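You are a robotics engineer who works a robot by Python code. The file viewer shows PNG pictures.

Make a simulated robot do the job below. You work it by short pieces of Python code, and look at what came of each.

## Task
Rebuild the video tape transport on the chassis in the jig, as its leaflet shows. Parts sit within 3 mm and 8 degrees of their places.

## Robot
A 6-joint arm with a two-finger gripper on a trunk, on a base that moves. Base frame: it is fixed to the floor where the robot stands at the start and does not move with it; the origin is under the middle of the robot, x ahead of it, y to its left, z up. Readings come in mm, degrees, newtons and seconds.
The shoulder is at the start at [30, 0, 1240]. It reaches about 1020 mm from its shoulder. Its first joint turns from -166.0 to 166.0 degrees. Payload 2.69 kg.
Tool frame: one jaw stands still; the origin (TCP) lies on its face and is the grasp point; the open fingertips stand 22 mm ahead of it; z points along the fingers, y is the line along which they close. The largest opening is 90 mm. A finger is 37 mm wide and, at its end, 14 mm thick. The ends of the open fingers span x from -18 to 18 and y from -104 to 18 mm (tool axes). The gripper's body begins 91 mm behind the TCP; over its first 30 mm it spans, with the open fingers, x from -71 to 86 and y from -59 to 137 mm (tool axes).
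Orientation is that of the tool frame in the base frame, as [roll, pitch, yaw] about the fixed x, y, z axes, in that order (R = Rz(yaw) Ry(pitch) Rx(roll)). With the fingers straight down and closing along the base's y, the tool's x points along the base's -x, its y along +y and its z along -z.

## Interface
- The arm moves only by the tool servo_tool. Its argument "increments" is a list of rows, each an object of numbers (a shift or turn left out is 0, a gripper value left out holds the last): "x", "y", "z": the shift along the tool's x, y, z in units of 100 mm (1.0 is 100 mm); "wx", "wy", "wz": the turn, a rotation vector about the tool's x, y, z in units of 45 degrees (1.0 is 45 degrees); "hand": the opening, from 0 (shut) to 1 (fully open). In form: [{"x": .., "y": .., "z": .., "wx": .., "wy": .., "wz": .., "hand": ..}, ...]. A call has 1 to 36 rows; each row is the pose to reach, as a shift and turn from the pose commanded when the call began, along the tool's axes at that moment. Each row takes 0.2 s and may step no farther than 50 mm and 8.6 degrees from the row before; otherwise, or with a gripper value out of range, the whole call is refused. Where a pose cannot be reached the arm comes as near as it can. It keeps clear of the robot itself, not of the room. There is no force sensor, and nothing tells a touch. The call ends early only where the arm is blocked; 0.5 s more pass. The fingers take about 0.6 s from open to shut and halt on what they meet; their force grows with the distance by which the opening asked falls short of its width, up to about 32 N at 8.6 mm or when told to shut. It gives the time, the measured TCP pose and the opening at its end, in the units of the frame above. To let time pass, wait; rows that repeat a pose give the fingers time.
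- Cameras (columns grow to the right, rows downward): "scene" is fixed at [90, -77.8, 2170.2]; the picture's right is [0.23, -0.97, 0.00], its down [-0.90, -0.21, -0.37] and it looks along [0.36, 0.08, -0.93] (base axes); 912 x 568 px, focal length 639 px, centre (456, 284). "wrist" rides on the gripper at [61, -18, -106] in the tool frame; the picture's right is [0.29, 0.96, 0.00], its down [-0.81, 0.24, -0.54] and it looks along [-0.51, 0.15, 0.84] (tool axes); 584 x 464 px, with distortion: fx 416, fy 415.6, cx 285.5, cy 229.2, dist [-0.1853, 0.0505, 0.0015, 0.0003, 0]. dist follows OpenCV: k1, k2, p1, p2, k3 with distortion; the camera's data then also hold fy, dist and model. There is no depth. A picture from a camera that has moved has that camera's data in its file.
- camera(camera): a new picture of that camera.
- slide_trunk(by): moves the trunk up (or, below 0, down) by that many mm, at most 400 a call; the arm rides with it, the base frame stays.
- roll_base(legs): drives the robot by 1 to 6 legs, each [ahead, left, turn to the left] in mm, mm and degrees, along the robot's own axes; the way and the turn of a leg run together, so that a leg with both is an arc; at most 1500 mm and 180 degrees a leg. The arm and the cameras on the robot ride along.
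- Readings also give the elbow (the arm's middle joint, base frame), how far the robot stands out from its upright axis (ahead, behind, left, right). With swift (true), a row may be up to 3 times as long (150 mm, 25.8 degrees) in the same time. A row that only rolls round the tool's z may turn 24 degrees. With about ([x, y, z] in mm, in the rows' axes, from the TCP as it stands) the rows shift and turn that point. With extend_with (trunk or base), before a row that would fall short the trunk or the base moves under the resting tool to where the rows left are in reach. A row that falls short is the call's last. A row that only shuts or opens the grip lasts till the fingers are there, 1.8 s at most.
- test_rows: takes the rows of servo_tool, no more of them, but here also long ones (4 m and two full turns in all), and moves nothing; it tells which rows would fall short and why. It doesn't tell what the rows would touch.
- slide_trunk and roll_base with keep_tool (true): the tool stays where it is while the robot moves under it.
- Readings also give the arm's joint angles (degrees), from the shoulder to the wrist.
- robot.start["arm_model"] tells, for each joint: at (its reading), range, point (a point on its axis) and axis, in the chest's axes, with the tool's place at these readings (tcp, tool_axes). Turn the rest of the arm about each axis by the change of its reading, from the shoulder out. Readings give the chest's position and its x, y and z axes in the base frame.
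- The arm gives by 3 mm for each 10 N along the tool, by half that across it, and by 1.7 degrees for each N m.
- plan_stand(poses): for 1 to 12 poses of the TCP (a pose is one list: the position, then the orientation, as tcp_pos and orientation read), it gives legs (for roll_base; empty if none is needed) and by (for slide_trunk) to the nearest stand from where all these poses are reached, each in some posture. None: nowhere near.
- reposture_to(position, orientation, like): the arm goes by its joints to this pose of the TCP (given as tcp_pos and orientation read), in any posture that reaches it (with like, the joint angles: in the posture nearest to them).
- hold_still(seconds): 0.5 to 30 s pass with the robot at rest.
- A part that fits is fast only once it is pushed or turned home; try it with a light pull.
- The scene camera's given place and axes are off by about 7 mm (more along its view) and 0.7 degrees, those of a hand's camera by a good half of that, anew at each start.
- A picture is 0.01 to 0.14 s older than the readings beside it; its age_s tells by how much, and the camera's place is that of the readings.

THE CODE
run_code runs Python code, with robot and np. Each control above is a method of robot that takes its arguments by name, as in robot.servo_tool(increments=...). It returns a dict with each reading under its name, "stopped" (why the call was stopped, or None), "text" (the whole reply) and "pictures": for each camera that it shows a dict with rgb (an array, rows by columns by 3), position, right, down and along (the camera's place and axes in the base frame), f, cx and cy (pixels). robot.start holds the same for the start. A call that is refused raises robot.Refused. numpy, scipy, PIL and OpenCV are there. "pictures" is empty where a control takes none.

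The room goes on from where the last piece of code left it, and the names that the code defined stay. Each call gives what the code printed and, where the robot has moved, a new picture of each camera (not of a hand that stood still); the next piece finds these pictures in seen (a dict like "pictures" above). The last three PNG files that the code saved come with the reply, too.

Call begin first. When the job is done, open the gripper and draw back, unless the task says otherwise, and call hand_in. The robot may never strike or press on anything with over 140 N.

Request:
begin()

```text
The code runs in /workdir/runs/start0.
t: 0.0
tcp_pos: [369.9, -309.3, 1065.7]
orientation: [179.9, -0.1, 180.0]
gripper_width: 89.9
joint angles: [42.3, 25.4, 0.0, 119.6, 0.0, 35.0, -42.3]
elbow: [184.6, -142.0, 1588.1]
trunk travel left (down, up): [-309.0, 231.0]
robot x, y, heading: [-0.4, -0.3, -0.2]
stands out: [455.0, 270.0, 270.0, 417.0]
chest position: [2.3, -2.3, 1239.1]
chest axes: [[1.0, 0.0, -0.0022], [0.0, 1.0, 0.0016], [0.0022, -0.0016, 1.0]]
at 0 s; pictures: scene, wrist
```

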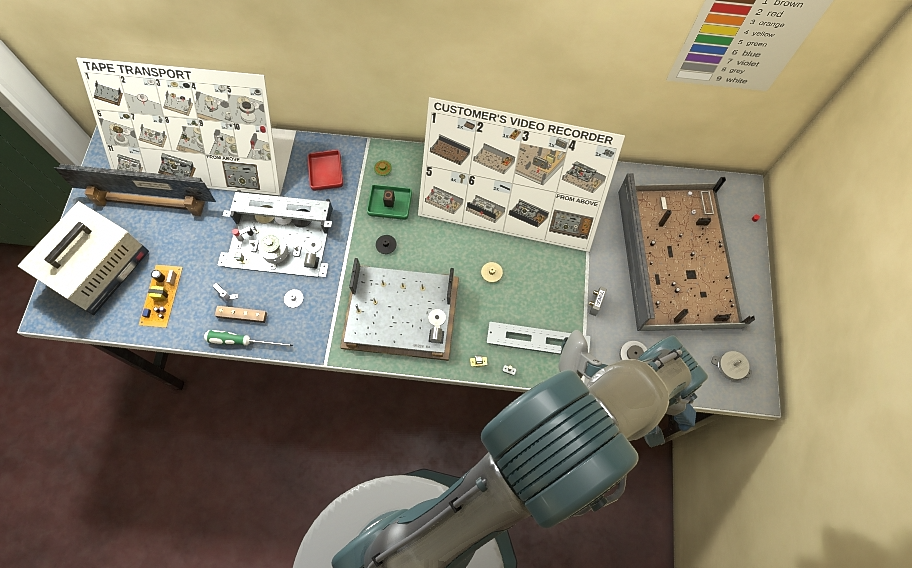

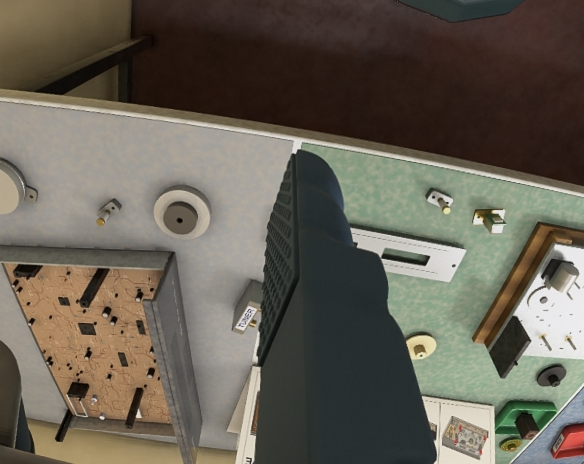

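```python
import json, cv2
from PIL import Image
s=robot.start
for k,v in s.items():
    if k not in('pictures','text'): print(k,v)
for c,p in s['pictures'].items():
    print(c,{k:v for k,v in p.items() if k!='rgb'})
im=s['pictures']['scene']['rgb']
Image.fromarray(im[40:220,60:320]).resize((1300,900),Image.BICUBIC).save('a.png')
Image.fromarray(im[140:400,320:620]).resize((1200,1040),Image.BICUBIC).save('b.png')
Image.fromarray(im[140:400,100:400]).resize((1200,1040),Image.BICUBIC).save('c.png')
```

```text
stopped None
t 0.0
tcp_pos [369.9, -309.3, 1065.7]
orientation [179.9, -0.1, 180.0]
gripper_width 89.9
joint angles [42.3, 25.4, 0.0, 119.6, 0.0, 35.0, -42.3]
elbow [184.6, -142.0, 1588.1]
trunk travel left (down, up) [-309.0, 231.0]
robot x, y, heading [-0.4, -0.3, -0.2]
stands out [455.0, 270.0, 270.0, 417.0]
chest position [2.3, -2.3, 1239.1]
chest axes [[1.0, 0.0, -0.0022], [0.0, 1.0, 0.0016], [0.0022, -0.0016, 1.0]]
arm_model {'at': [42.28, 25.37, 0.0, 119.56, 0.02, 35.0, -42.31], 'range': [[-164.0, 164.0], [-84.0, 118.0], [0.0, 0.0], [2.0, 147.0], [-164.0, 164.0], [-115.0, 115.0], [-172.0, 172.0]], 'point': [[27.7, 1.7, -172.4], [27.3, 2.0, 0.7], [65.7, -32.9, 110.8], [181.6, -138.4, 350.8], [256.6, -206.6, 275.8], [365.3, -305.4, 67.8], [365.5, -305.5, -2.2]], 'axis': [[0.0022, -0.0016, -1.0], [0.6728, 0.7398, 0.0003], [0.0, 0.0, 0.0], [0.6728, 0.7398, 0.0003], [0.4269, -0.3879, -0.8169], [0.6731, 0.7396, 0.0005], [0.0032, -0.0022, -1.0]], 'slides': [False, False, False, False, False, False, False], 'tcp': [366.0, -305.9, -170.2], 'tool_axes': [[-1.0, -0.0001, -0.0032], [-0.0001, 1.0, -0.0022], [0.0032, -0.0022, -1.0]]}
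scene {'position': array([  90. ,  -77.8, 2170.2]), 'right': array([ 0.2308, -0.973 ,  0.    ]), 'down': array([-0.9049, -0.2147, -0.3676]), 'along': array([ 0.3577,  0.0848, -0.93  ]), 'f': 639.1, 'cx': 456.0, 'cy': 284.0, 'age_s': 0.11}
wrist {'position': array([ 308.3, -328. , 1171.9]), 'right': array([-0.2871,  0.9579,  0.0021]), 'down': array([0.8101, 0.2417, 0.5342]), 'along': array([ 0.5112,  0.155 , -0.8454]), 'f': 416.0, 'cx': 285.5, 'cy': 229.2, 'fy': 415.6, 'dist': array([-0.1853,  0.0505,  0.0015,  0.0003,  0.    ]), 'model': 'radial', 'age_s': 0.032}
at 0 s; pictures: a.png, b.png, c.png
```

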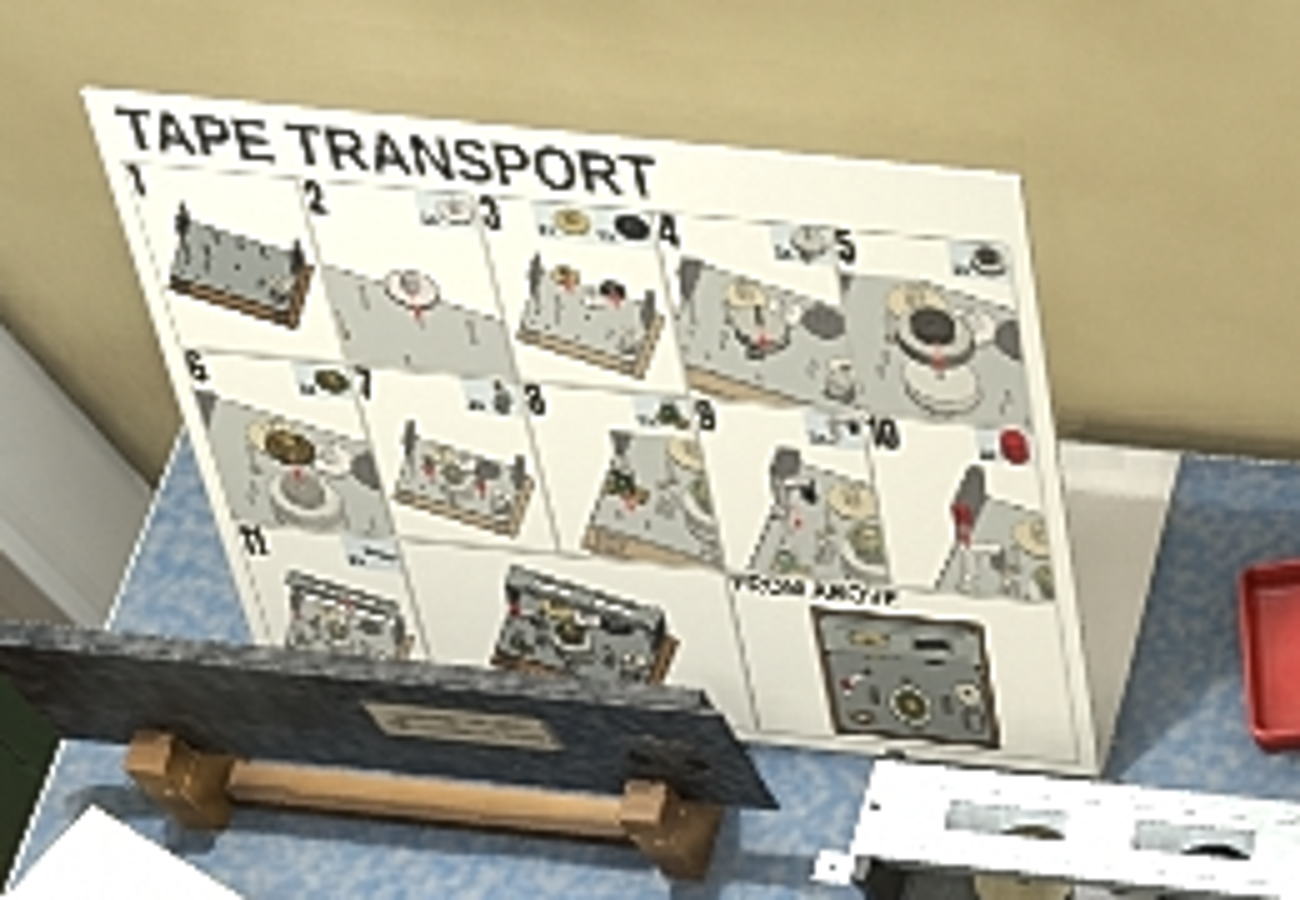

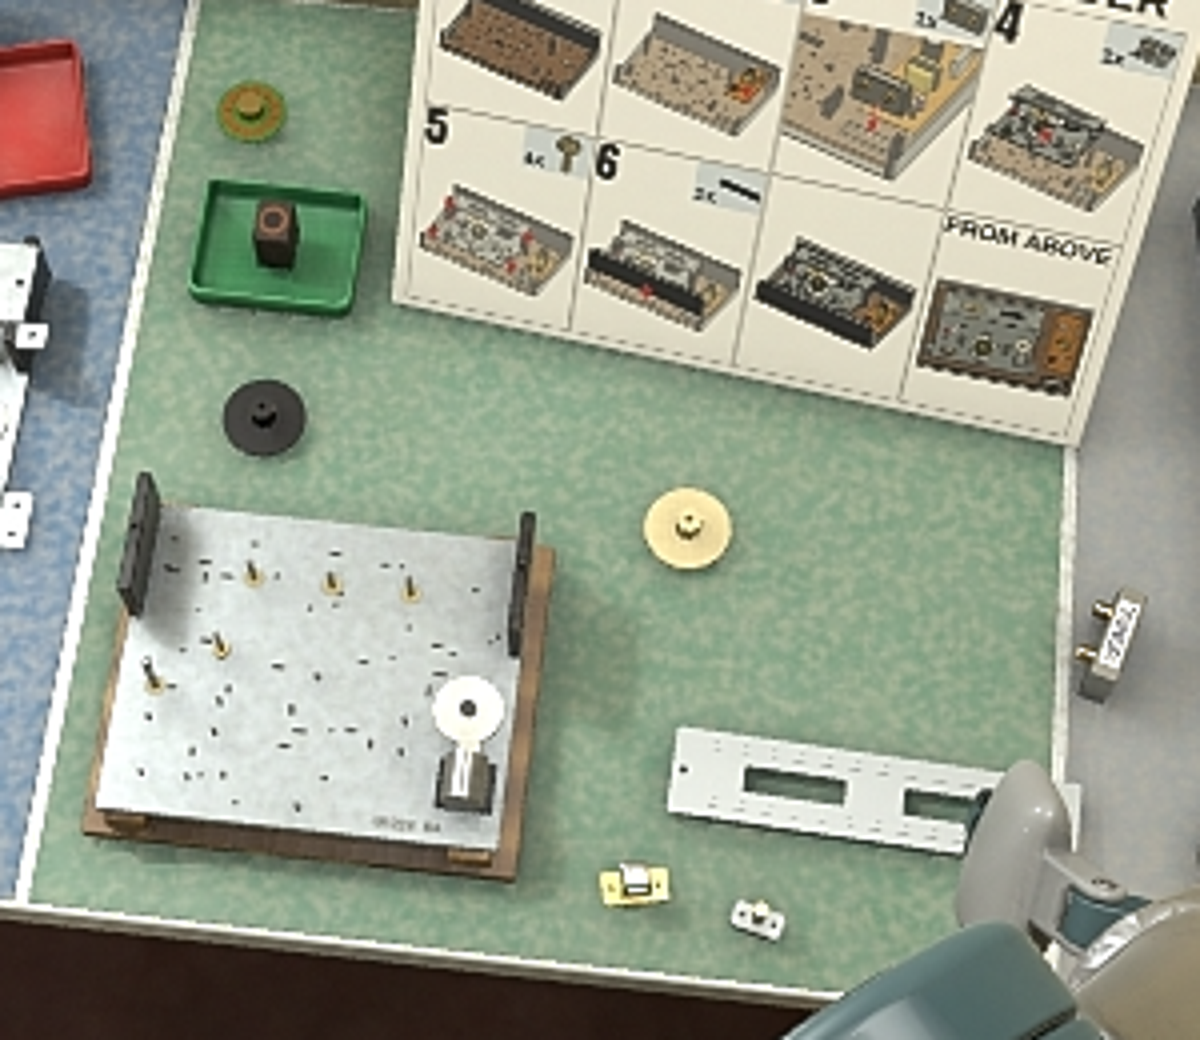

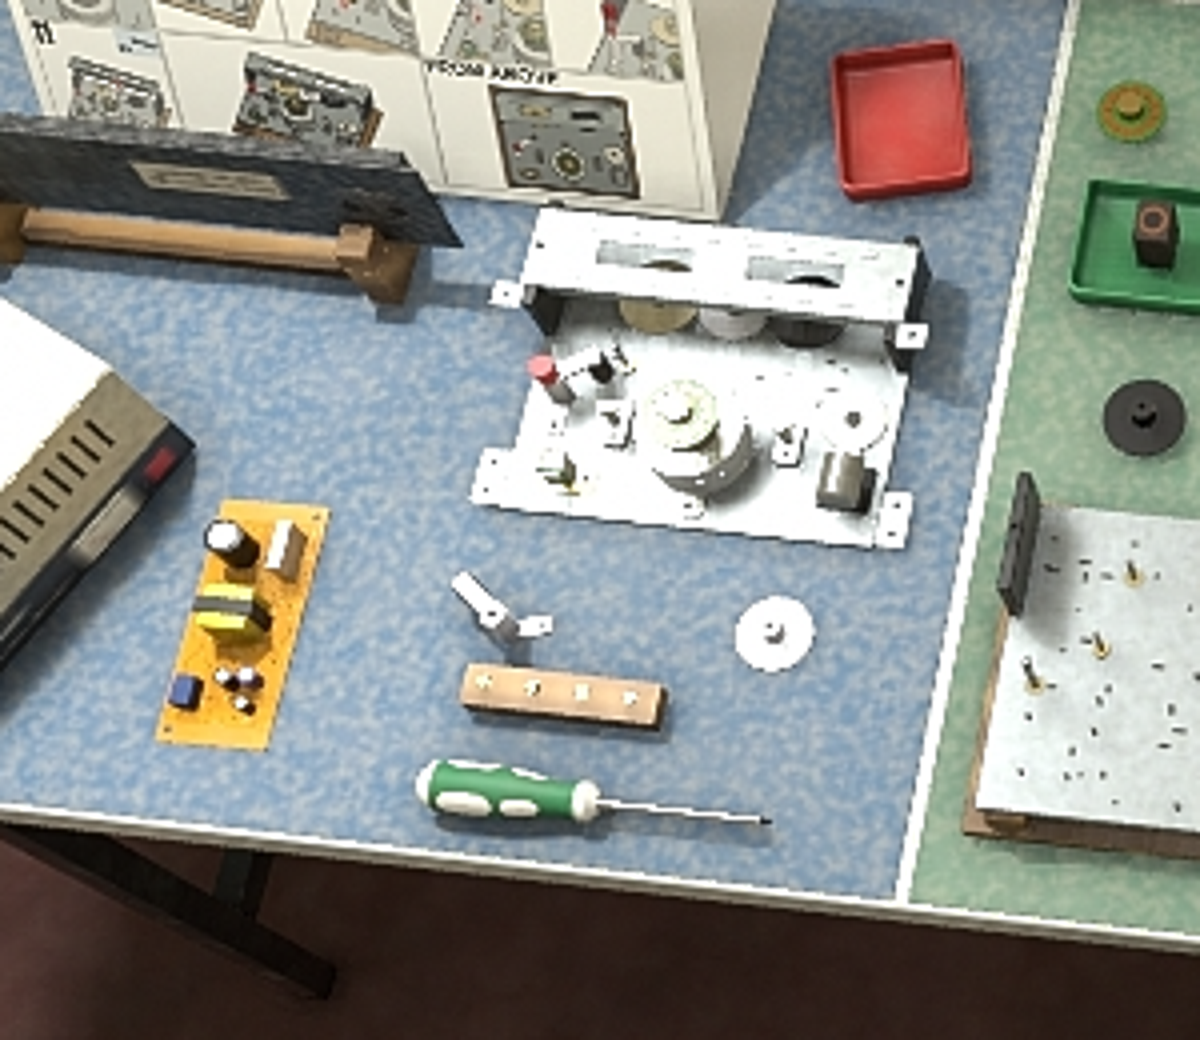

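```python
import os
helpers = r'''
import numpy as np, cv2, pickle
from PIL import Image, ImageDraw
from scipy.spatial.transform import Rotation as Rot
np.set_printoptions(precision=2,suppress=True,linewidth=160)
def Rm(o): return Rot.from_euler('xyz',o,degrees=True).as_matrix()
def Eul(R): return Rot.from_matrix(R).as_euler('xyz',degrees=True)
def Rz(a): return Rot.from_euler('z',a,degrees=True).as_matrix()
def Ry(a): return Rot.from_euler('y',a,degrees=True).as_matrix()
def Rx(a): return Rot.from_euler('x',a,degrees=True).as_matrix()
RD=Rm([180,0,180])
def camR(p): return np.array([p['right'],p['down'],p['along']],float).T
def Kof(p): return np.array([[p['f'],0,p['cx']],[0,p.get('fy',p['f']),p['cy']],[0,0,1.]])
def ray(p,uv):
    uv=np.array(uv,float).reshape(-1,1,2)
    d=p.get('dist',None)
    n=cv2.undistortPointsIter(uv,Kof(p),None if d is None else np.array(d,float),None,None,(3,100,1e-9)).reshape(-1,2)
    v=np.c_[n,np.ones(len(n))]@camR(p).T
    v/=np.linalg.norm(v,axis=1)[:,None]
    return v if len(v)>1 else v[0]
def onz(p,uv,z):
    v=np.atleast_2d(ray(p,uv)); o=np.array(p['position'],float)
    r=o+v*((z-o[2])/v[:,2])[:,None]
    return r if len(r)>1 else r[0]
def proj(p,X):
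    X=np.atleast_2d(np.array(X,float)); c=(X-p['position'])@np.linalg.inv(camR(p)).T
    x=c[:,0]/c[:,2]; y=c[:,1]/c[:,2]
    if 'dist' in p:
        k1,k2,p1,p2,k3=p['dist']; r2=x*x+y*y; g=1+k1*r2+k2*r2*r2+k3*r2**3
        x,y=x*g+2*p1*x*y+p2*(r2+2*x*x), y*g+p1*(r2+2*y*y)+2*p2*x*y
    r=np.c_[p['f']*x+p['cx'],p.get('fy',p['f'])*y+p['cy']]
    return r if len(r)>1 else r[0]
def tri(obs):
    A=np.zeros((3,3));b=np.zeros(3)
    for p,uv in obs:
        v=ray(p,uv);M=np.eye(3)-np.outer(v,v);A+=M;b+=M@np.array(p['position'],float)
    X=np.linalg.solve(A,b)
    return X,[np.round(proj(p,X)-uv,1) for p,uv in obs]
def crop(p,box,s=4,name='a.png',grid=0,rot=False):
    im=p['rgb'] if isinstance(p,dict) else p
    x0,y0,x1,y1=[int(v) for v in box]
    I=Image.fromarray(im).crop((x0,y0,x1,y1)).resize((int((x1-x0)*s),int((y1-y0)*s)),Image.BICUBIC)
    if grid:
        d=ImageDraw.Draw(I)
        for x in range((x0//grid+1)*grid,x1,grid):
            X=(x-x0+.5)*s; d.line([X,0,X,8],fill=(255,0,0)); d.text((X+2,8),str(x),fill=(255,0,0))
            for y in range((y0//grid+1)*grid,y1,grid):
                Y=(y-y0+.5)*s; d.line([X-2,Y,X+2,Y],fill=(255,0,255)); d.line([X,Y-2,X,Y+2],fill=(255,0,255))
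        for y in range((y0//grid+1)*grid,y1,grid):
            Y=(y-y0+.5)*s; d.line([0,Y,8,Y],fill=(255,0,0)); d.text((10,Y-5),str(y),fill=(255,0,0))
    if rot: I=I.rotate(180)
    if name: I.save(name)
    return I
'''
exec(helpers)
S0=robot.start['pictures']['scene'];W0=robot.start['pictures']['wrist']
for a,b in [((491,272),(421,346)),((386,244),(551,376)),((633,351),(180,219)),((509,370),(440,201))]:
    print(tri([(S0,a),(W0,b)]))
print(os.getcwd(),os.listdir('.'))
import time
```

```text
(array([668.84, -24.43, 789.8 ]), [array([-0.1,  0.1]), array([-0.2,  0.2])])
(array([685.16, 234.11, 786.53]), [array([ 0.4, -0.6]), array([ 0.7, -0.7])])
(array([ 551.33, -370.06,  802.36]), [array([-0.2,  0. ]), array([-0.3,  0.1])])
(array([ 451.44, -113.33,  796.33]), [array([ 0.7, -1.5]), array([ 1.8, -3. ])])
/workdir/runs/start0 ['now.json', '.link', '.new', 'a.png', '.mark', 'c.png', '.shown', 'printed.txt', 'pics', 'b.png']
at 0 s; pictures: none, as the robot has not moved
```

```python
for n,uv in dict(tabFL=(19,332),tabFR=(780,418),tabBR=(765,175),tabBL=(100,128),leafBR=(280,194),leaf2BL=(418,215),leaf2BR=(589,251),
  jigFL=(341,348),jigFR=(449,360),jigBR=(459,277),white=(293,298),arm=(224,294),motor=(383,168),tray=(389,201),black=(386,244),cream=(491,272),red=(756,217),lower=(734,365),upper=(633,351),plateL=(489,333),head=(479,361),guide=(509,370),ref=(275,245)).items():
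    print(n,onz(S0,uv,785))
motion=r'''
ST={}
def upd(r):
    ST['p']=np.array(r['tcp_pos'],float); ST['R']=Rm(r['orientation']); ST['r']=r; ST['w']=r['gripper_width']
    return r
def show(r=None):
    r=r or ST['r']; print('tcp',r['tcp_pos'],'ori',r['orientation'],'w',r['gripper_width'],'J',r['joint angles'],'stopped',r['stopped'])
'''
exec(motion); upd(robot.start)
r=robot.test_rows(increments=[{'z':-1.5},{'z':-1.5,'y':3}]); print(r['text'])
print(robot.start['text'])
```

```text
tabFL [280.83 983.93 785.  ]
tabFR [ 481.98 -701.56  785.  ]
tabBR [1086.01 -635.23  785.  ]
tabBL [ 831.86 1041.87  785.  ]
leafBR [754.93 526.27 785.  ]
leaf2BL [777.18 180.21 785.  ]
leaf2BR [ 777.96 -239.89  785.  ]
jigFL [413.16 263.74 785.  ]
jigFR [442.18  21.68 785.  ]
jigBR [641.54  45.74 785.  ]
white [502.01 406.93 785.  ]
arm [474.52 565.62 785.  ]
motor [885.2  299.13 785.  ]
tray [798.13 259.27 785.  ]
black [684.18 234.99 785.  ]
cream [671.23 -24.46 785.  ]
red [ 961.56 -620.76  785.  ]
lower [ 577.09 -596.44  785.  ]
upper [ 557.32 -374.11  785.  ]
plateL [524.04 -51.64 785.  ]
head [455.37 -43.8  785.  ]
guide [ 450.73 -112.85  785.  ]
ref [620.47 492.21 785.  ]
every row is in reach
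t: 0.0
tcp_pos: [369.9, -309.3, 1065.7]
orientation: [179.9, -0.1, 180.0]
gripper_width: 89.9
joint angles: [42.3, 25.4, 0.0, 119.6, 0.0, 35.0, -42.3]
elbow: [184.6, -142.0, 1588.1]
trunk travel left (down, up): [-309.0, 231.0]
robot x, y, heading: [-0.4, -0.3, -0.2]
stands out: [455.0, 270.0, 270.0, 417.0]
chest position: [2.3, -2.3, 1239.1]
chest axes: [[1.0, 0.0, -0.0022], [0.0, 1.0, 0.0016], [0.0022, -0.0016, 1.0]]
at 0 s; pictures: scene, wrist
```

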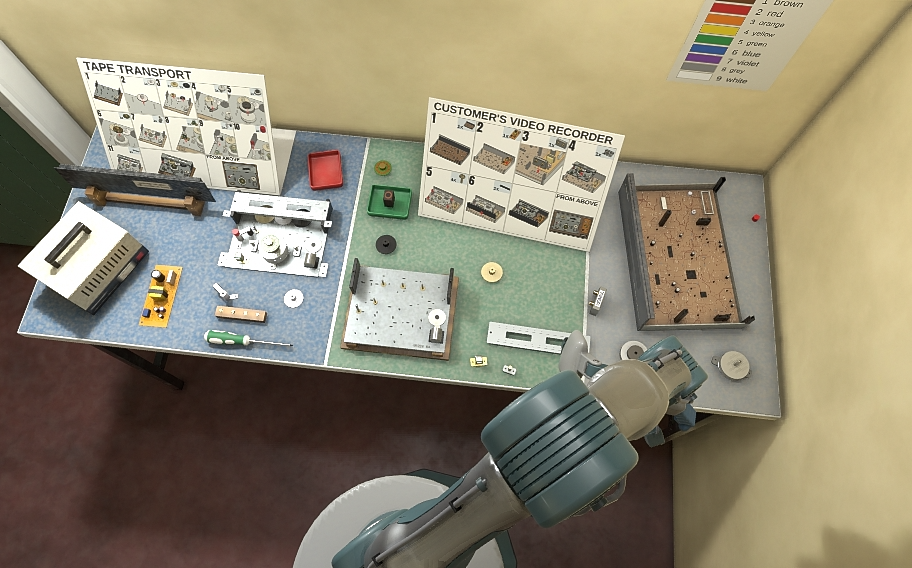

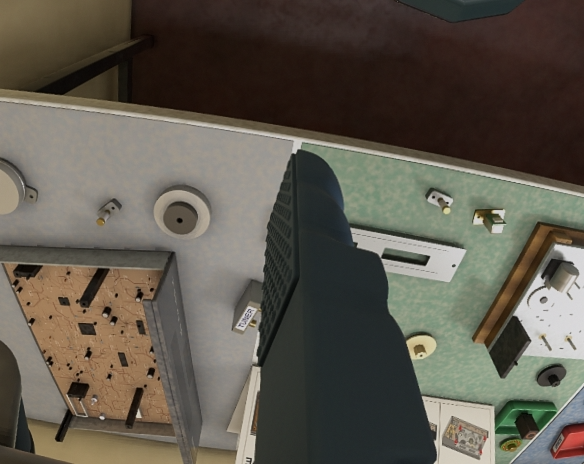

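```python
motion2=r'''
PICS={}
def rows_to(way,step=45,astep=7.5,hand=None):
    p0,R0=ST['p'],ST['R']; rows=[]; pa,Ra=p0,R0
    for (p,R) in way:
        p=np.array(p,float); rv=Rot.from_matrix(Ra.T@R).as_rotvec()
        n=max(1,int(np.ceil(np.linalg.norm(p-pa)/step)),int(np.ceil(np.degrees(np.linalg.norm(rv))/astep)))
        for i in range(1,n+1):
            q=pa+(p-pa)*i/n; Q=Ra@Rot.from_rotvec(rv*i/n).as_matrix()
            d=R0.T@(q-p0)/100; w=np.degrees(Rot.from_matrix(R0.T@Q).as_rotvec())/45
            row=dict(x=float(d[0]),y=float(d[1]),z=float(d[2]),wx=float(w[0]),wy=float(w[1]),wz=float(w[2]))
            if hand is not None: row['hand']=float(hand)
            rows.append(row)
        pa,Ra=p,R
    return rows
def servo(rows):
    r=upd(robot.servo_tool(increments=rows))
    if r['stopped']: print('STOPPED',r['stopped']); show(r)
    return r
def go(p=None,R=None,step=45,astep=7.5,hand=None,test=True):
    p=ST['p'].copy() if p is None else np.array(p,float); R=ST['R'] if R is None else R
    while True:
        rows=rows_to([(p,R)],step,astep,hand)
        if test:
            t=robot.test_rows(increments=rows[:36])['text']
            if not t.startswith('every row is in reach'): raise Exception(t)
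        r=servo(rows[:36])
        if r['stopped']: raise Exception('stopped: '+str(r['stopped']))
        if len(rows)<=36: return r
def snap(name=None,cam='wrist'):
    r=robot.camera(camera=cam); p=dict(r['pictures'][cam])
    if 'tcp_pos' in r: upd(r)
    p['tcp']=ST['p'].copy(); p['R']=ST['R'].copy(); p['w']=ST['w']; p['J']=ST['r']['joint angles']
    if name: PICS[name]=p
    return p
'''
exec(motion2)
go([400,100,1100],RD); show()
p=snap('j0'); print(robot.camera(camera='wrist')['text'])
```

```text
tcp [399.2, 102.3, 1100.5] ori [180.0, -0.1, 180.0] w 89.9 J [-15.4, 13.8, 0.0, 131.4, 0.1, 34.8, 15.3] stopped None
taken
at 3 s; pictures: scene, wrist
```

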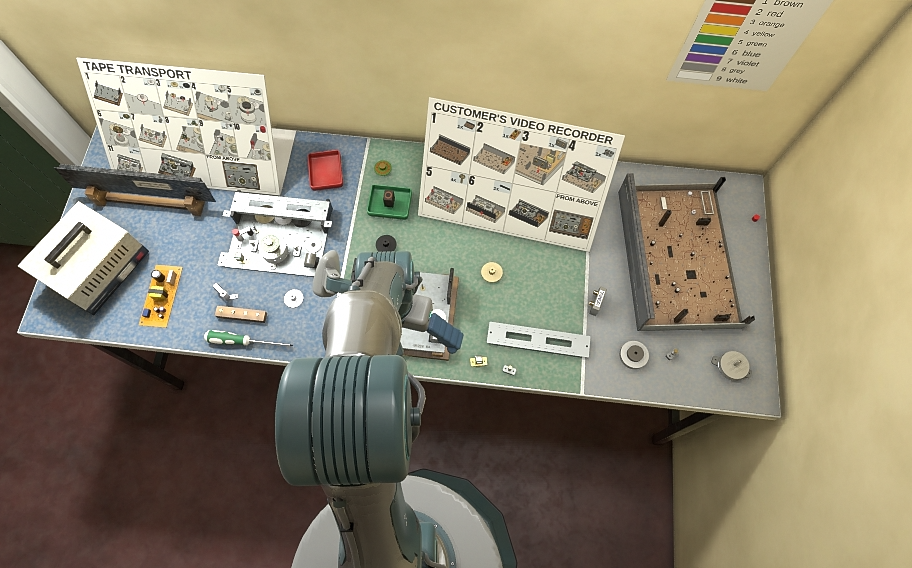

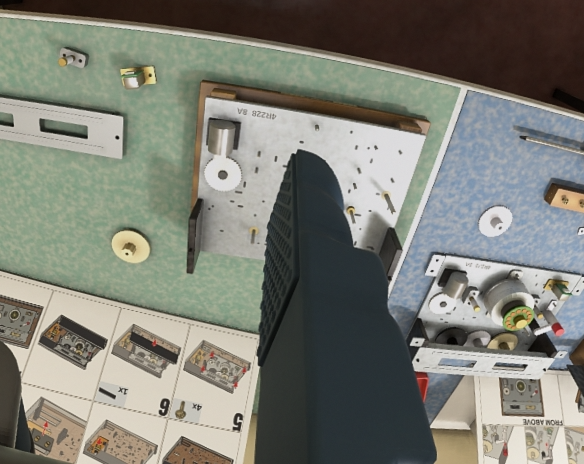

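```python
kin=r'''
from scipy.optimize import least_squares
AM=robot.start['arm_model']
def fk(J,chest=None,full=False):
    chest=np.array(ST['r']['chest position']) if chest is None else chest
    C=np.array(ST['r']['chest axes']).T
    T=np.eye(4); pts=[]
    for i in range(7):
        a=np.array(AM['axis'][i]); q=np.array(AM['point'][i])
        pts.append(chest+C@(T[:3,:3]@q+T[:3,3]))
        if np.linalg.norm(a)<.5: continue
        R=Rot.from_rotvec(a/np.linalg.norm(a)*np.radians(J[i]-AM['at'][i])).as_matrix()
        M=np.eye(4);M[:3,:3]=R;M[:3,3]=q-R@q;T=T@M
    p=chest+C@(T[:3,:3]@np.array(AM['tcp'])+T[:3,3]); R=C@T[:3,:3]@np.array(AM['tool_axes']).T
    return (p,R,pts) if full else (p,R)
def ik(p,R,J0=None,chest=None):
    J0=np.array(ST['r']['joint angles'] if J0 is None else J0,float); ix=[0,1,3,4,5,6]
    lo=np.array(AM['range'])[ix,0];hi=np.array(AM['range'])[ix,1]
    def f(x):
        J=np.zeros(7);J[ix]=x;a,B=fk(J,chest)
        return np.r_[a-p,300*Rot.from_matrix(B.T@R).as_rotvec()]
    s=least_squares(f,np.clip(J0[ix],lo+.1,hi-.1),bounds=(lo,hi));J=np.zeros(7);J[ix]=s.x
    return J,np.linalg.norm(s.fun)
'''
exec(kin)
print(fk(ST['r']['joint angles']))
U=np.array([np.cos(np.radians(6.8)),np.sin(np.radians(6.8)),0]);V=np.array([-U[1],U[0],0])
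BR=onz(S0,(280,194),785)
v=ray(S0,(264,75));o=S0['position'];TR=o+v*((BR-o)@V/(v@V));print('TR',TR)
TL=onz(S0,(77,58),TR[2]);print('TL',TL)
print(tri([(S0,(242,176)),(PICS['j0'],(521,397))]))
print(tri([(S0,(242,176)),(PICS['j0'],(521,397))]))
CP=W0['position']; R0=Rm(robot.start['orientation']); 
camT=R0.T@(W0['position']-np.array(robot.start['tcp_pos'])); camRT=R0.T@camR(W0); print(camT,camRT)
```

```text
(array([ 398.39,  104.59, 1100.59]), array([[-1., -0., -0.],
       [-0.,  1., -0.],
       [ 0., -0., -1.]]))
TR [ 901.92  543.8  1044.93]
TL [ 850.71  959.88 1044.93]
(array([757.53, 606.86, 837.85]), [array([ 0.9, -0.7]), array([ 1.4, -0.8])])
(array([757.53, 606.86, 837.85]), [array([ 0.9, -0.7]), array([ 1.4, -0.8])])
[  61.79  -18.51 -106.12] [[ 0.29 -0.81 -0.51]
 [ 0.96  0.24  0.15]
 [ 0.   -0.54  0.84]]
at 3 s; pictures: none, as the robot has not moved
```

```python
r=upd(robot.roll_base(legs=[[-55,450,0]])); print(r['text'])
LO=BR.copy(); LX=(TL-TR)/np.linalg.norm(TL-TR); LY=(TR-BR)/np.linalg.norm(TR-BR); LN=np.cross(LY,LX); print(LX,LY,LN,np.linalg.norm(TL-TR),np.linalg.norm(TR-BR))
Wt=dict(W0); Wt['position']=camT; Wt['right'],Wt['down'],Wt['along']=camRT.T
def viewpose(X,R,uv,d):
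    return np.array(X,float)-R@(camT+d*ray(Wt,uv))
Rv=Rz(7)@Ry(-25)@RD
for a,b in [(370,230),(210,230),(50,230),(370,140),(50,140)]:
    X=LO+LX*a+LY*b; p=viewpose(X,Rv,(150,220),215); print(X,p,(p+Rv[:,2]*22-LO)@LN,ik(p,Rv))
```

```text
t: 5.7
tcp_pos: [348.2, 550.8, 1100.7]
orientation: [-179.9, -0.1, 179.2]
gripper_width: 89.9
joint angles: [-15.2, 13.8, 0.0, 131.4, 0.1, 34.8, 15.1]
elbow: [107.7, 485.6, 1627.8]
trunk travel left (down, up): [-309.0, 231.0]
robot x, y, heading: [-55.4, 454.5, -0.6]
stands out: [484.0, 270.0, 270.0, 270.0]
chest position: [-50.6, 457.5, 1239.9]
chest axes: [[0.9999, -0.0133, -0.0018], [0.0133, 0.9999, -0.0024], [0.0019, 0.0024, 1.0]]
[-0.12  0.99  0.  ] [0.49 0.06 0.87] [-0.86 -0.11  0.49] 419.2201482768466 299.12525561642417
[822.75 906.97 984.86] [ 734.84  949.87 1022.37] 71.880643289641 (array([-36.71,  84.79,   0.  ,  11.61, -13.28,  59.24,  33.03]), np.float64(24.198055745237184))
[842.3  748.17 984.86] [ 754.39  791.06 1022.37] 71.88064328964096 (array([-26.02,  68.17,   0.  ,  45.73, -10.97,  42.67,  24.83]), np.float64(4.98881381693765e-13))
[861.84 589.37 984.86] [ 773.93  632.26 1022.37] 71.88064328964094 (array([-13.76,  61.51,   0.  ,  59.8 ,  -4.17,  33.85,   8.99]), np.float64(2.879670392098712e-13))
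[778.53 901.7  906.65] [690.62 944.59 944.16] 71.88064328964099 (array([-38.4 ,  84.37,   0.  ,  23.83, -15.88,  50.92,  38.46]), np.float64(1.5942652561947523e-12))
[817.62 584.1  906.65] [729.7  626.99 944.16] 71.88064328964093 (array([-14.19,  62.17,   0.  ,  72.42,  -7.12,  20.66,  12.58]), np.float64(4.331930895920095e-13))
at 6 s; pictures: scene, wrist
```

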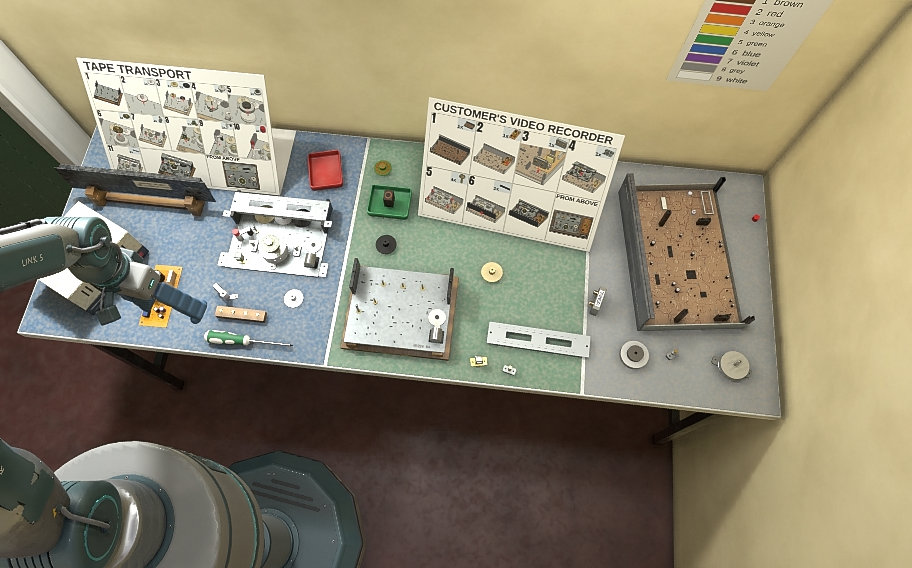

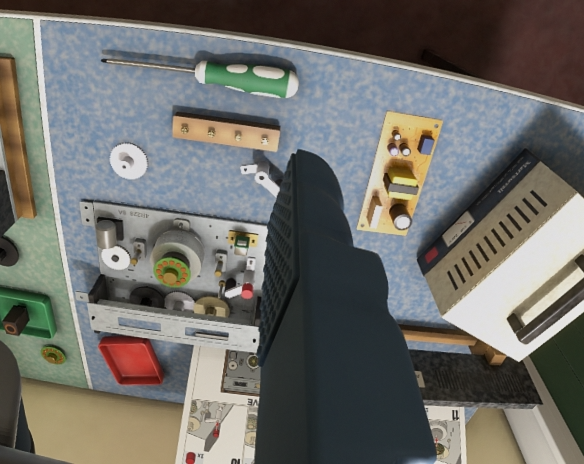

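```python
snap('b0'); S1=snap('s1','scene')
Rv=Rz(7)@Ry(-25)@RD
X=LO+LX*210+LY*190; p=viewpose(X,Rv,(200,200),330); print(p)
go(p,Rv); show(); P=snap('L0'); crop(P,(0,0,584,464),2,rot=True)
```

```text
[ 649.41  763.48 1067.78]
tcp [649.0, 762.5, 1069.1] ori [179.9, 25.0, -172.7] w 89.9 J [-28.3, 46.7, 0.0, 81.9, -17.6, 28.7, 34.1] stopped None
at 8 s; pictures: scene, wrist, a.png
```

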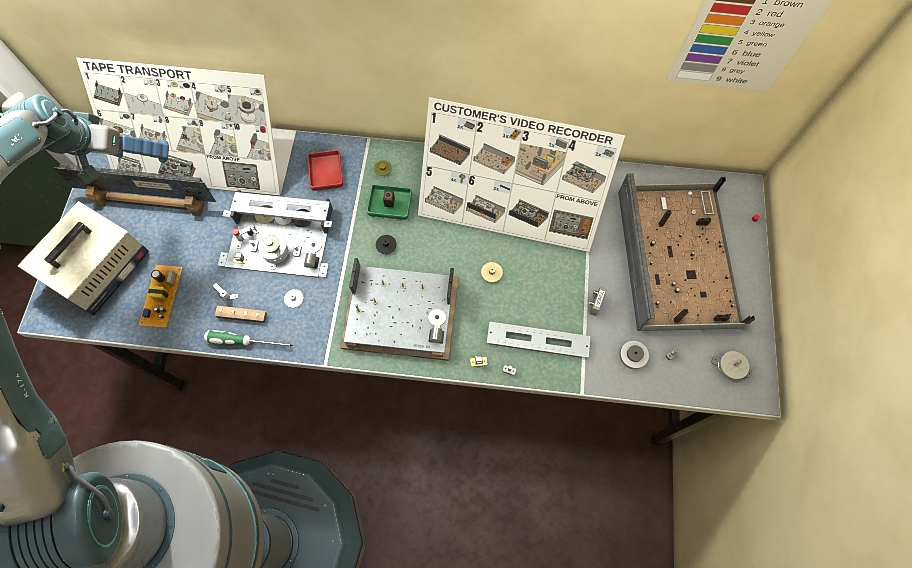

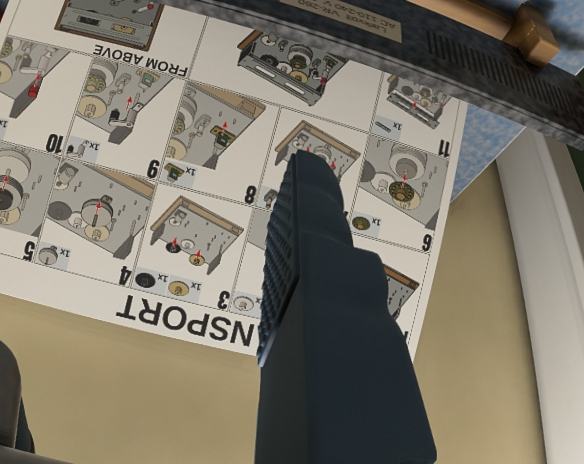

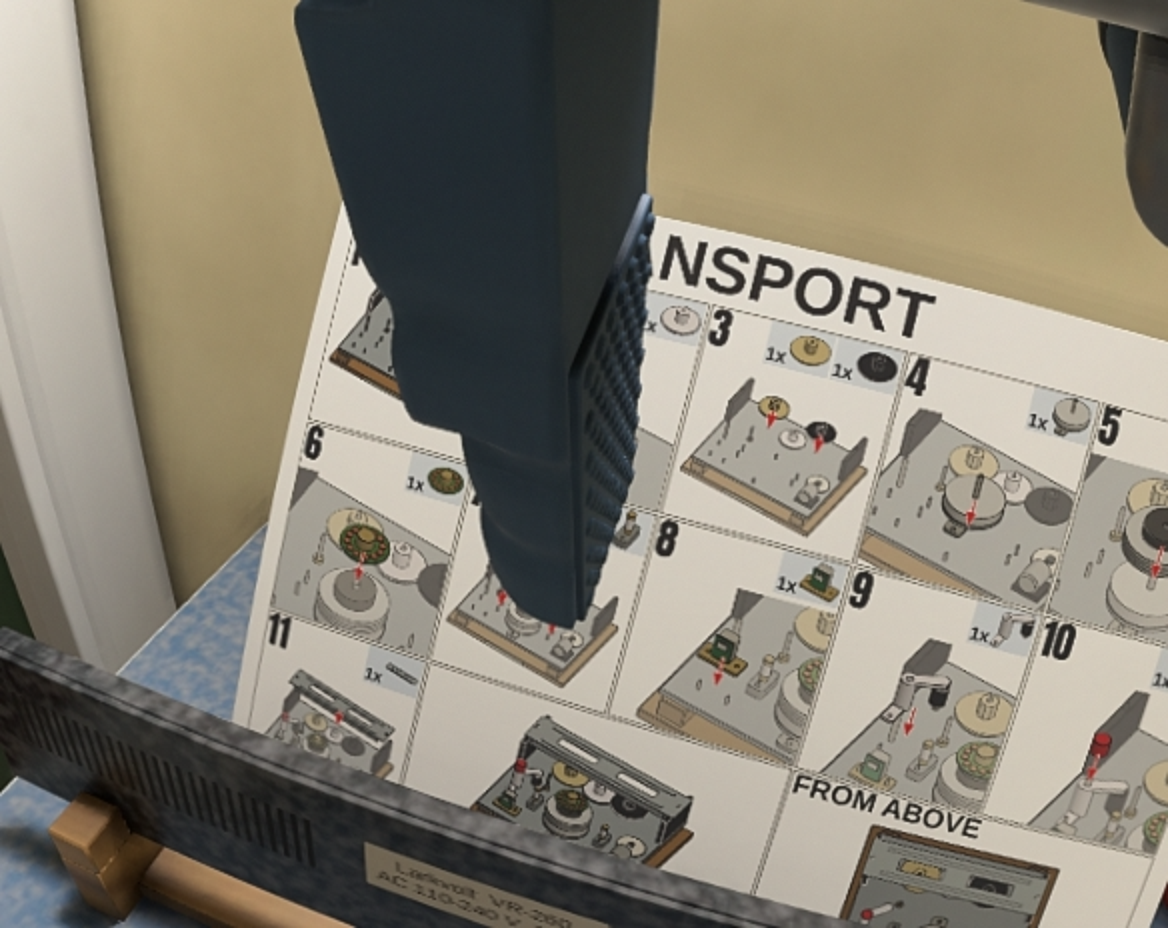

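```python
X,e=tri([(S0,(77.5,58.5)),(P,(414,366))]);print('TL',X,e,(X-LO)@LN)
X,e=tri([(S0,(170.5,99)),(P,(198,260))]);print('cream',X,e,(X-LO)@LN)
def rect(P,a0,a1,b0,b1,s=5):
    A,B=np.meshgrid(np.arange(a1,a0,-1/s),np.arange(b1,b0,-1/s))
    X=LO+A.reshape(-1,1)*LX+B.reshape(-1,1)*LY
    uv=proj(P,X).reshape(A.shape+(2,)).astype('float32')
    return cv2.remap(P['rgb'],uv[...,0],uv[...,1],cv2.INTER_CUBIC)
out=[]
for i,(a,b) in enumerate([(290,225),(170,225),(70,225)]):
    X=LO+LX*a+LY*b; p=viewpose(X,Rv,(170,210),200); print(p,(p+Rv[:,2]*22-LO)@LN,ik(p,Rv))
    go(p,Rv); Q=snap('L%d'%(i+1)); Image.fromarray(rect(Q,a-80,a+130,b-95,b+65,6)).save('abc'[i]+'.png')
```

```text
TL [ 864.56  978.2  1022.96] [array([0.1, 0. ]), array([0.2, 0.1])] -24.76747941712534
cream [829.37 755.74 994.19] [array([-1. , -0.9]), array([-1.6, -3.1])] 14.966795614063631
[ 758.64  861.95 1016.9 ] 57.98273691489253 (array([-30.78,  84.82,   0.  ,  11.61, -10.81,  60.47,  26.45]), np.float64(1.6125034417855024))
Traceback (most recent call last):
  File "code8", line 12, in <module>
    go(p,Rv); Q=snap('L%d'%(i+1)); Image.fromarray(rect(Q,a-80,a+130,b-95,b+65,6)).save('abc'[i]+'.png')
    ~~^^^^^^
Exception: would fall short: row 4 (row 4: the arm is stretched; short by 5.0 mm and 0.0 degrees; no clear posture reaches the last pose from here; it does with the base 100.0 mm ahead and 0.0 to the left; it does with the tool turned by [22.0, -19.0, 9.0] degrees about the base axes; with extend_with the robot looks for a place from which the rows are in reach)
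at 8 s; pictures: scene, wrist
```

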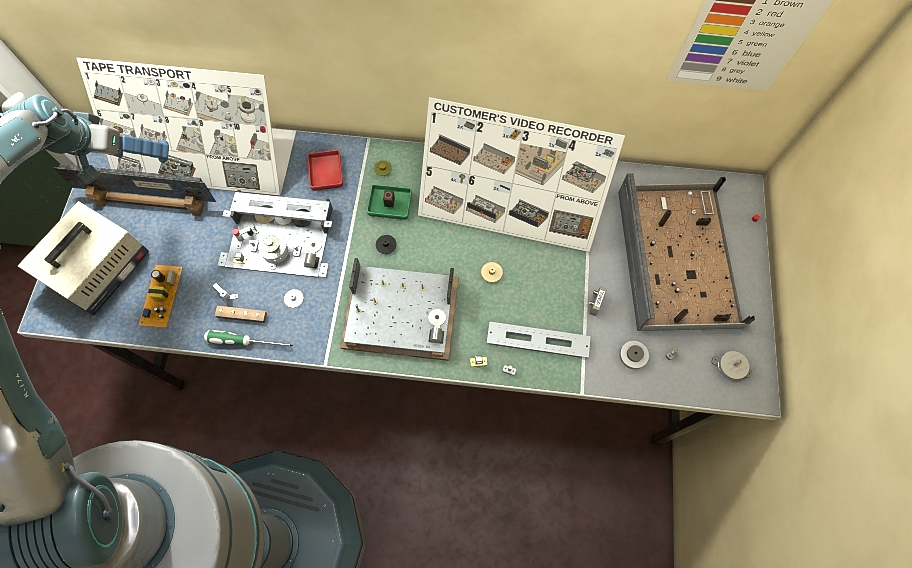

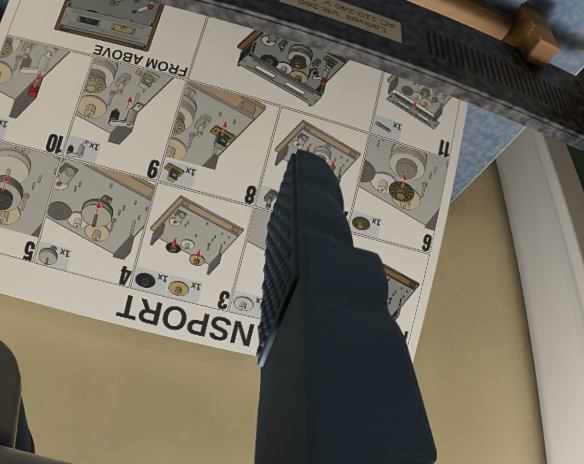

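```python
go([690,660,1060],Rv); Q=snap('L1')
def match(P,Q,ratio=.7):
    sf=cv2.SIFT_create()
    f=lambda p: sf.detectAndCompute(cv2.resize(cv2.cvtColor(p['rgb'],cv2.COLOR_RGB2GRAY),None,fx=2,fy=2,interpolation=cv2.INTER_CUBIC),None)
    k1,d1=f(P);k2,d2=f(Q)
    m=[a for a,b in cv2.BFMatcher().knnMatch(d1,d2,k=2) if a.distance<ratio*b.distance]
    A=(np.array([k1[a.queryIdx].pt for a in m])-.5)/2;B=(np.array([k2[a.trainIdx].pt for a in m])-.5)/2
    return A,B
A,B=match(P,Q);XS=[]
for a,b in zip(A,B):
    if np.linalg.norm(a-b)<5: continue
    X,e=tri([(P,a),(Q,b)])
    if np.abs(e).max()<3: XS.append(X)
XS=np.array(XS);L=np.c_[(XS-LO)@LX,(XS-LO)@LY,(XS-LO)@LN];print(len(L));print(np.percentile(L[:,2],[5,25,50,75,95]))
k=np.abs(L[:,2])<30;c=np.linalg.lstsq(np.c_[L[k,:2],np.ones(k.sum())],L[k,2],rcond=None)[0];print(c*[100,100,1]);print(XS[~k])
```

```text
695
[-6.93 -5.03 -3.4  -1.13  3.89]
[ 2.18  0.15 -7.5 ]
[[ 1044.86   564.38   955.95]
 [ 1060.87   586.55   996.93]
 [ 2277.94   316.69   394.52]
 [ 4706.89   -13.61    -6.31]
 [ 1097.16   659.21   986.41]
 [ 2049.76   460.06   419.25]
 [ 1922.44   497.81   479.43]
 [  -61.92   771.91  1312.16]
 [  817.71   624.91   799.88]
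 [ 1884.8    641.55   633.29]
 [  856.46   626.37   766.01]
 [  693.86   728.33  1098.03]
 [   64.96   745.74  1326.24]
 [  721.36   735.91  1086.73]
 [  707.43   752.1   1087.2 ]
 [  707.43   752.1   1087.2 ]
 [  750.17   759.2   1074.29]
 [  750.17   759.2   1074.29]
 [  705.73   752.82  1084.16]
 [  783.15   744.32   971.49]
 [  791.7    755.11   964.36]
 [  739.64   763.74  1064.52]
 [ 1812.73   820.16    60.01]
 [  790.71   757.23   963.76]
 [-2375.1     53.85  1980.72]
 [  688.02   732.77   902.65]
 [  682.55   746.52   902.71]
 [  682.49   751.08   905.43]
 [  681.69   754.29   902.7 ]
 [  736.8    786.48   913.23]
 [  679.98   767.38   902.94]
 [  678.72   775.3    903.37]
 [  680.93   786.43   903.21]
 [  839.16   894.05   770.39]
 [  676.88   803.13   903.98]
 [  670.94   810.86   876.46]
 [  677.54   816.21   903.54]
 [  672.67   821.6    904.23]
 [  673.71   828.71   904.05]
 [  673.71   828.71   904.05]
 [  674.86   835.07   904.16]]
at 9 s; pictures: scene, wrist
```

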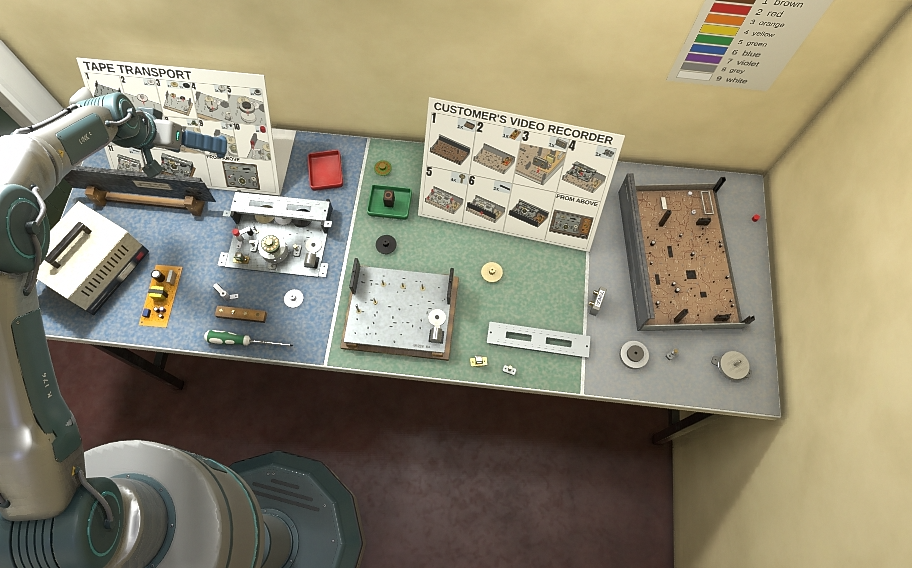

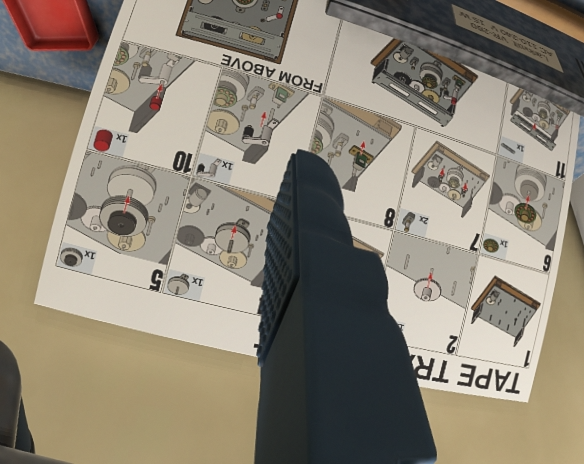

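```python
LO=LO-LN*3
Image.fromarray(rect(Q,0,420,0,300,3)).save('c.png')
for i,(a,b) in enumerate([(80,190),(210,190)]):
    X=LO+LX*a+LY*b; p=viewpose(X,Rv,(160,200),205); print(p,(p+Rv[:,2]*22-LO)@LN,ik(p,Rv))
    go(p,Rv); Q=snap('L%d'%(i+2)); Image.fromarray(rect(Q,a-80,a+100,b-100,b+80,6)).save('abc'[i]+'.png')
```

```text
[767.29 657.89 990.16] 61.94811703396083 (array([-16.14,  63.56,   0.  ,  60.59,  -6.67,  31.13,  13.37]), np.float64(3.7682415066175926e-13))
[751.41 786.91 990.16] 61.94811703396084 (array([-26.12,  69.03,   0.  ,  48.82, -12.15,  38.74,  26.3 ]), np.float64(4.285576561320354e-13))
at 12 s; pictures: scene, wrist, c.png, a.png, b.png
```

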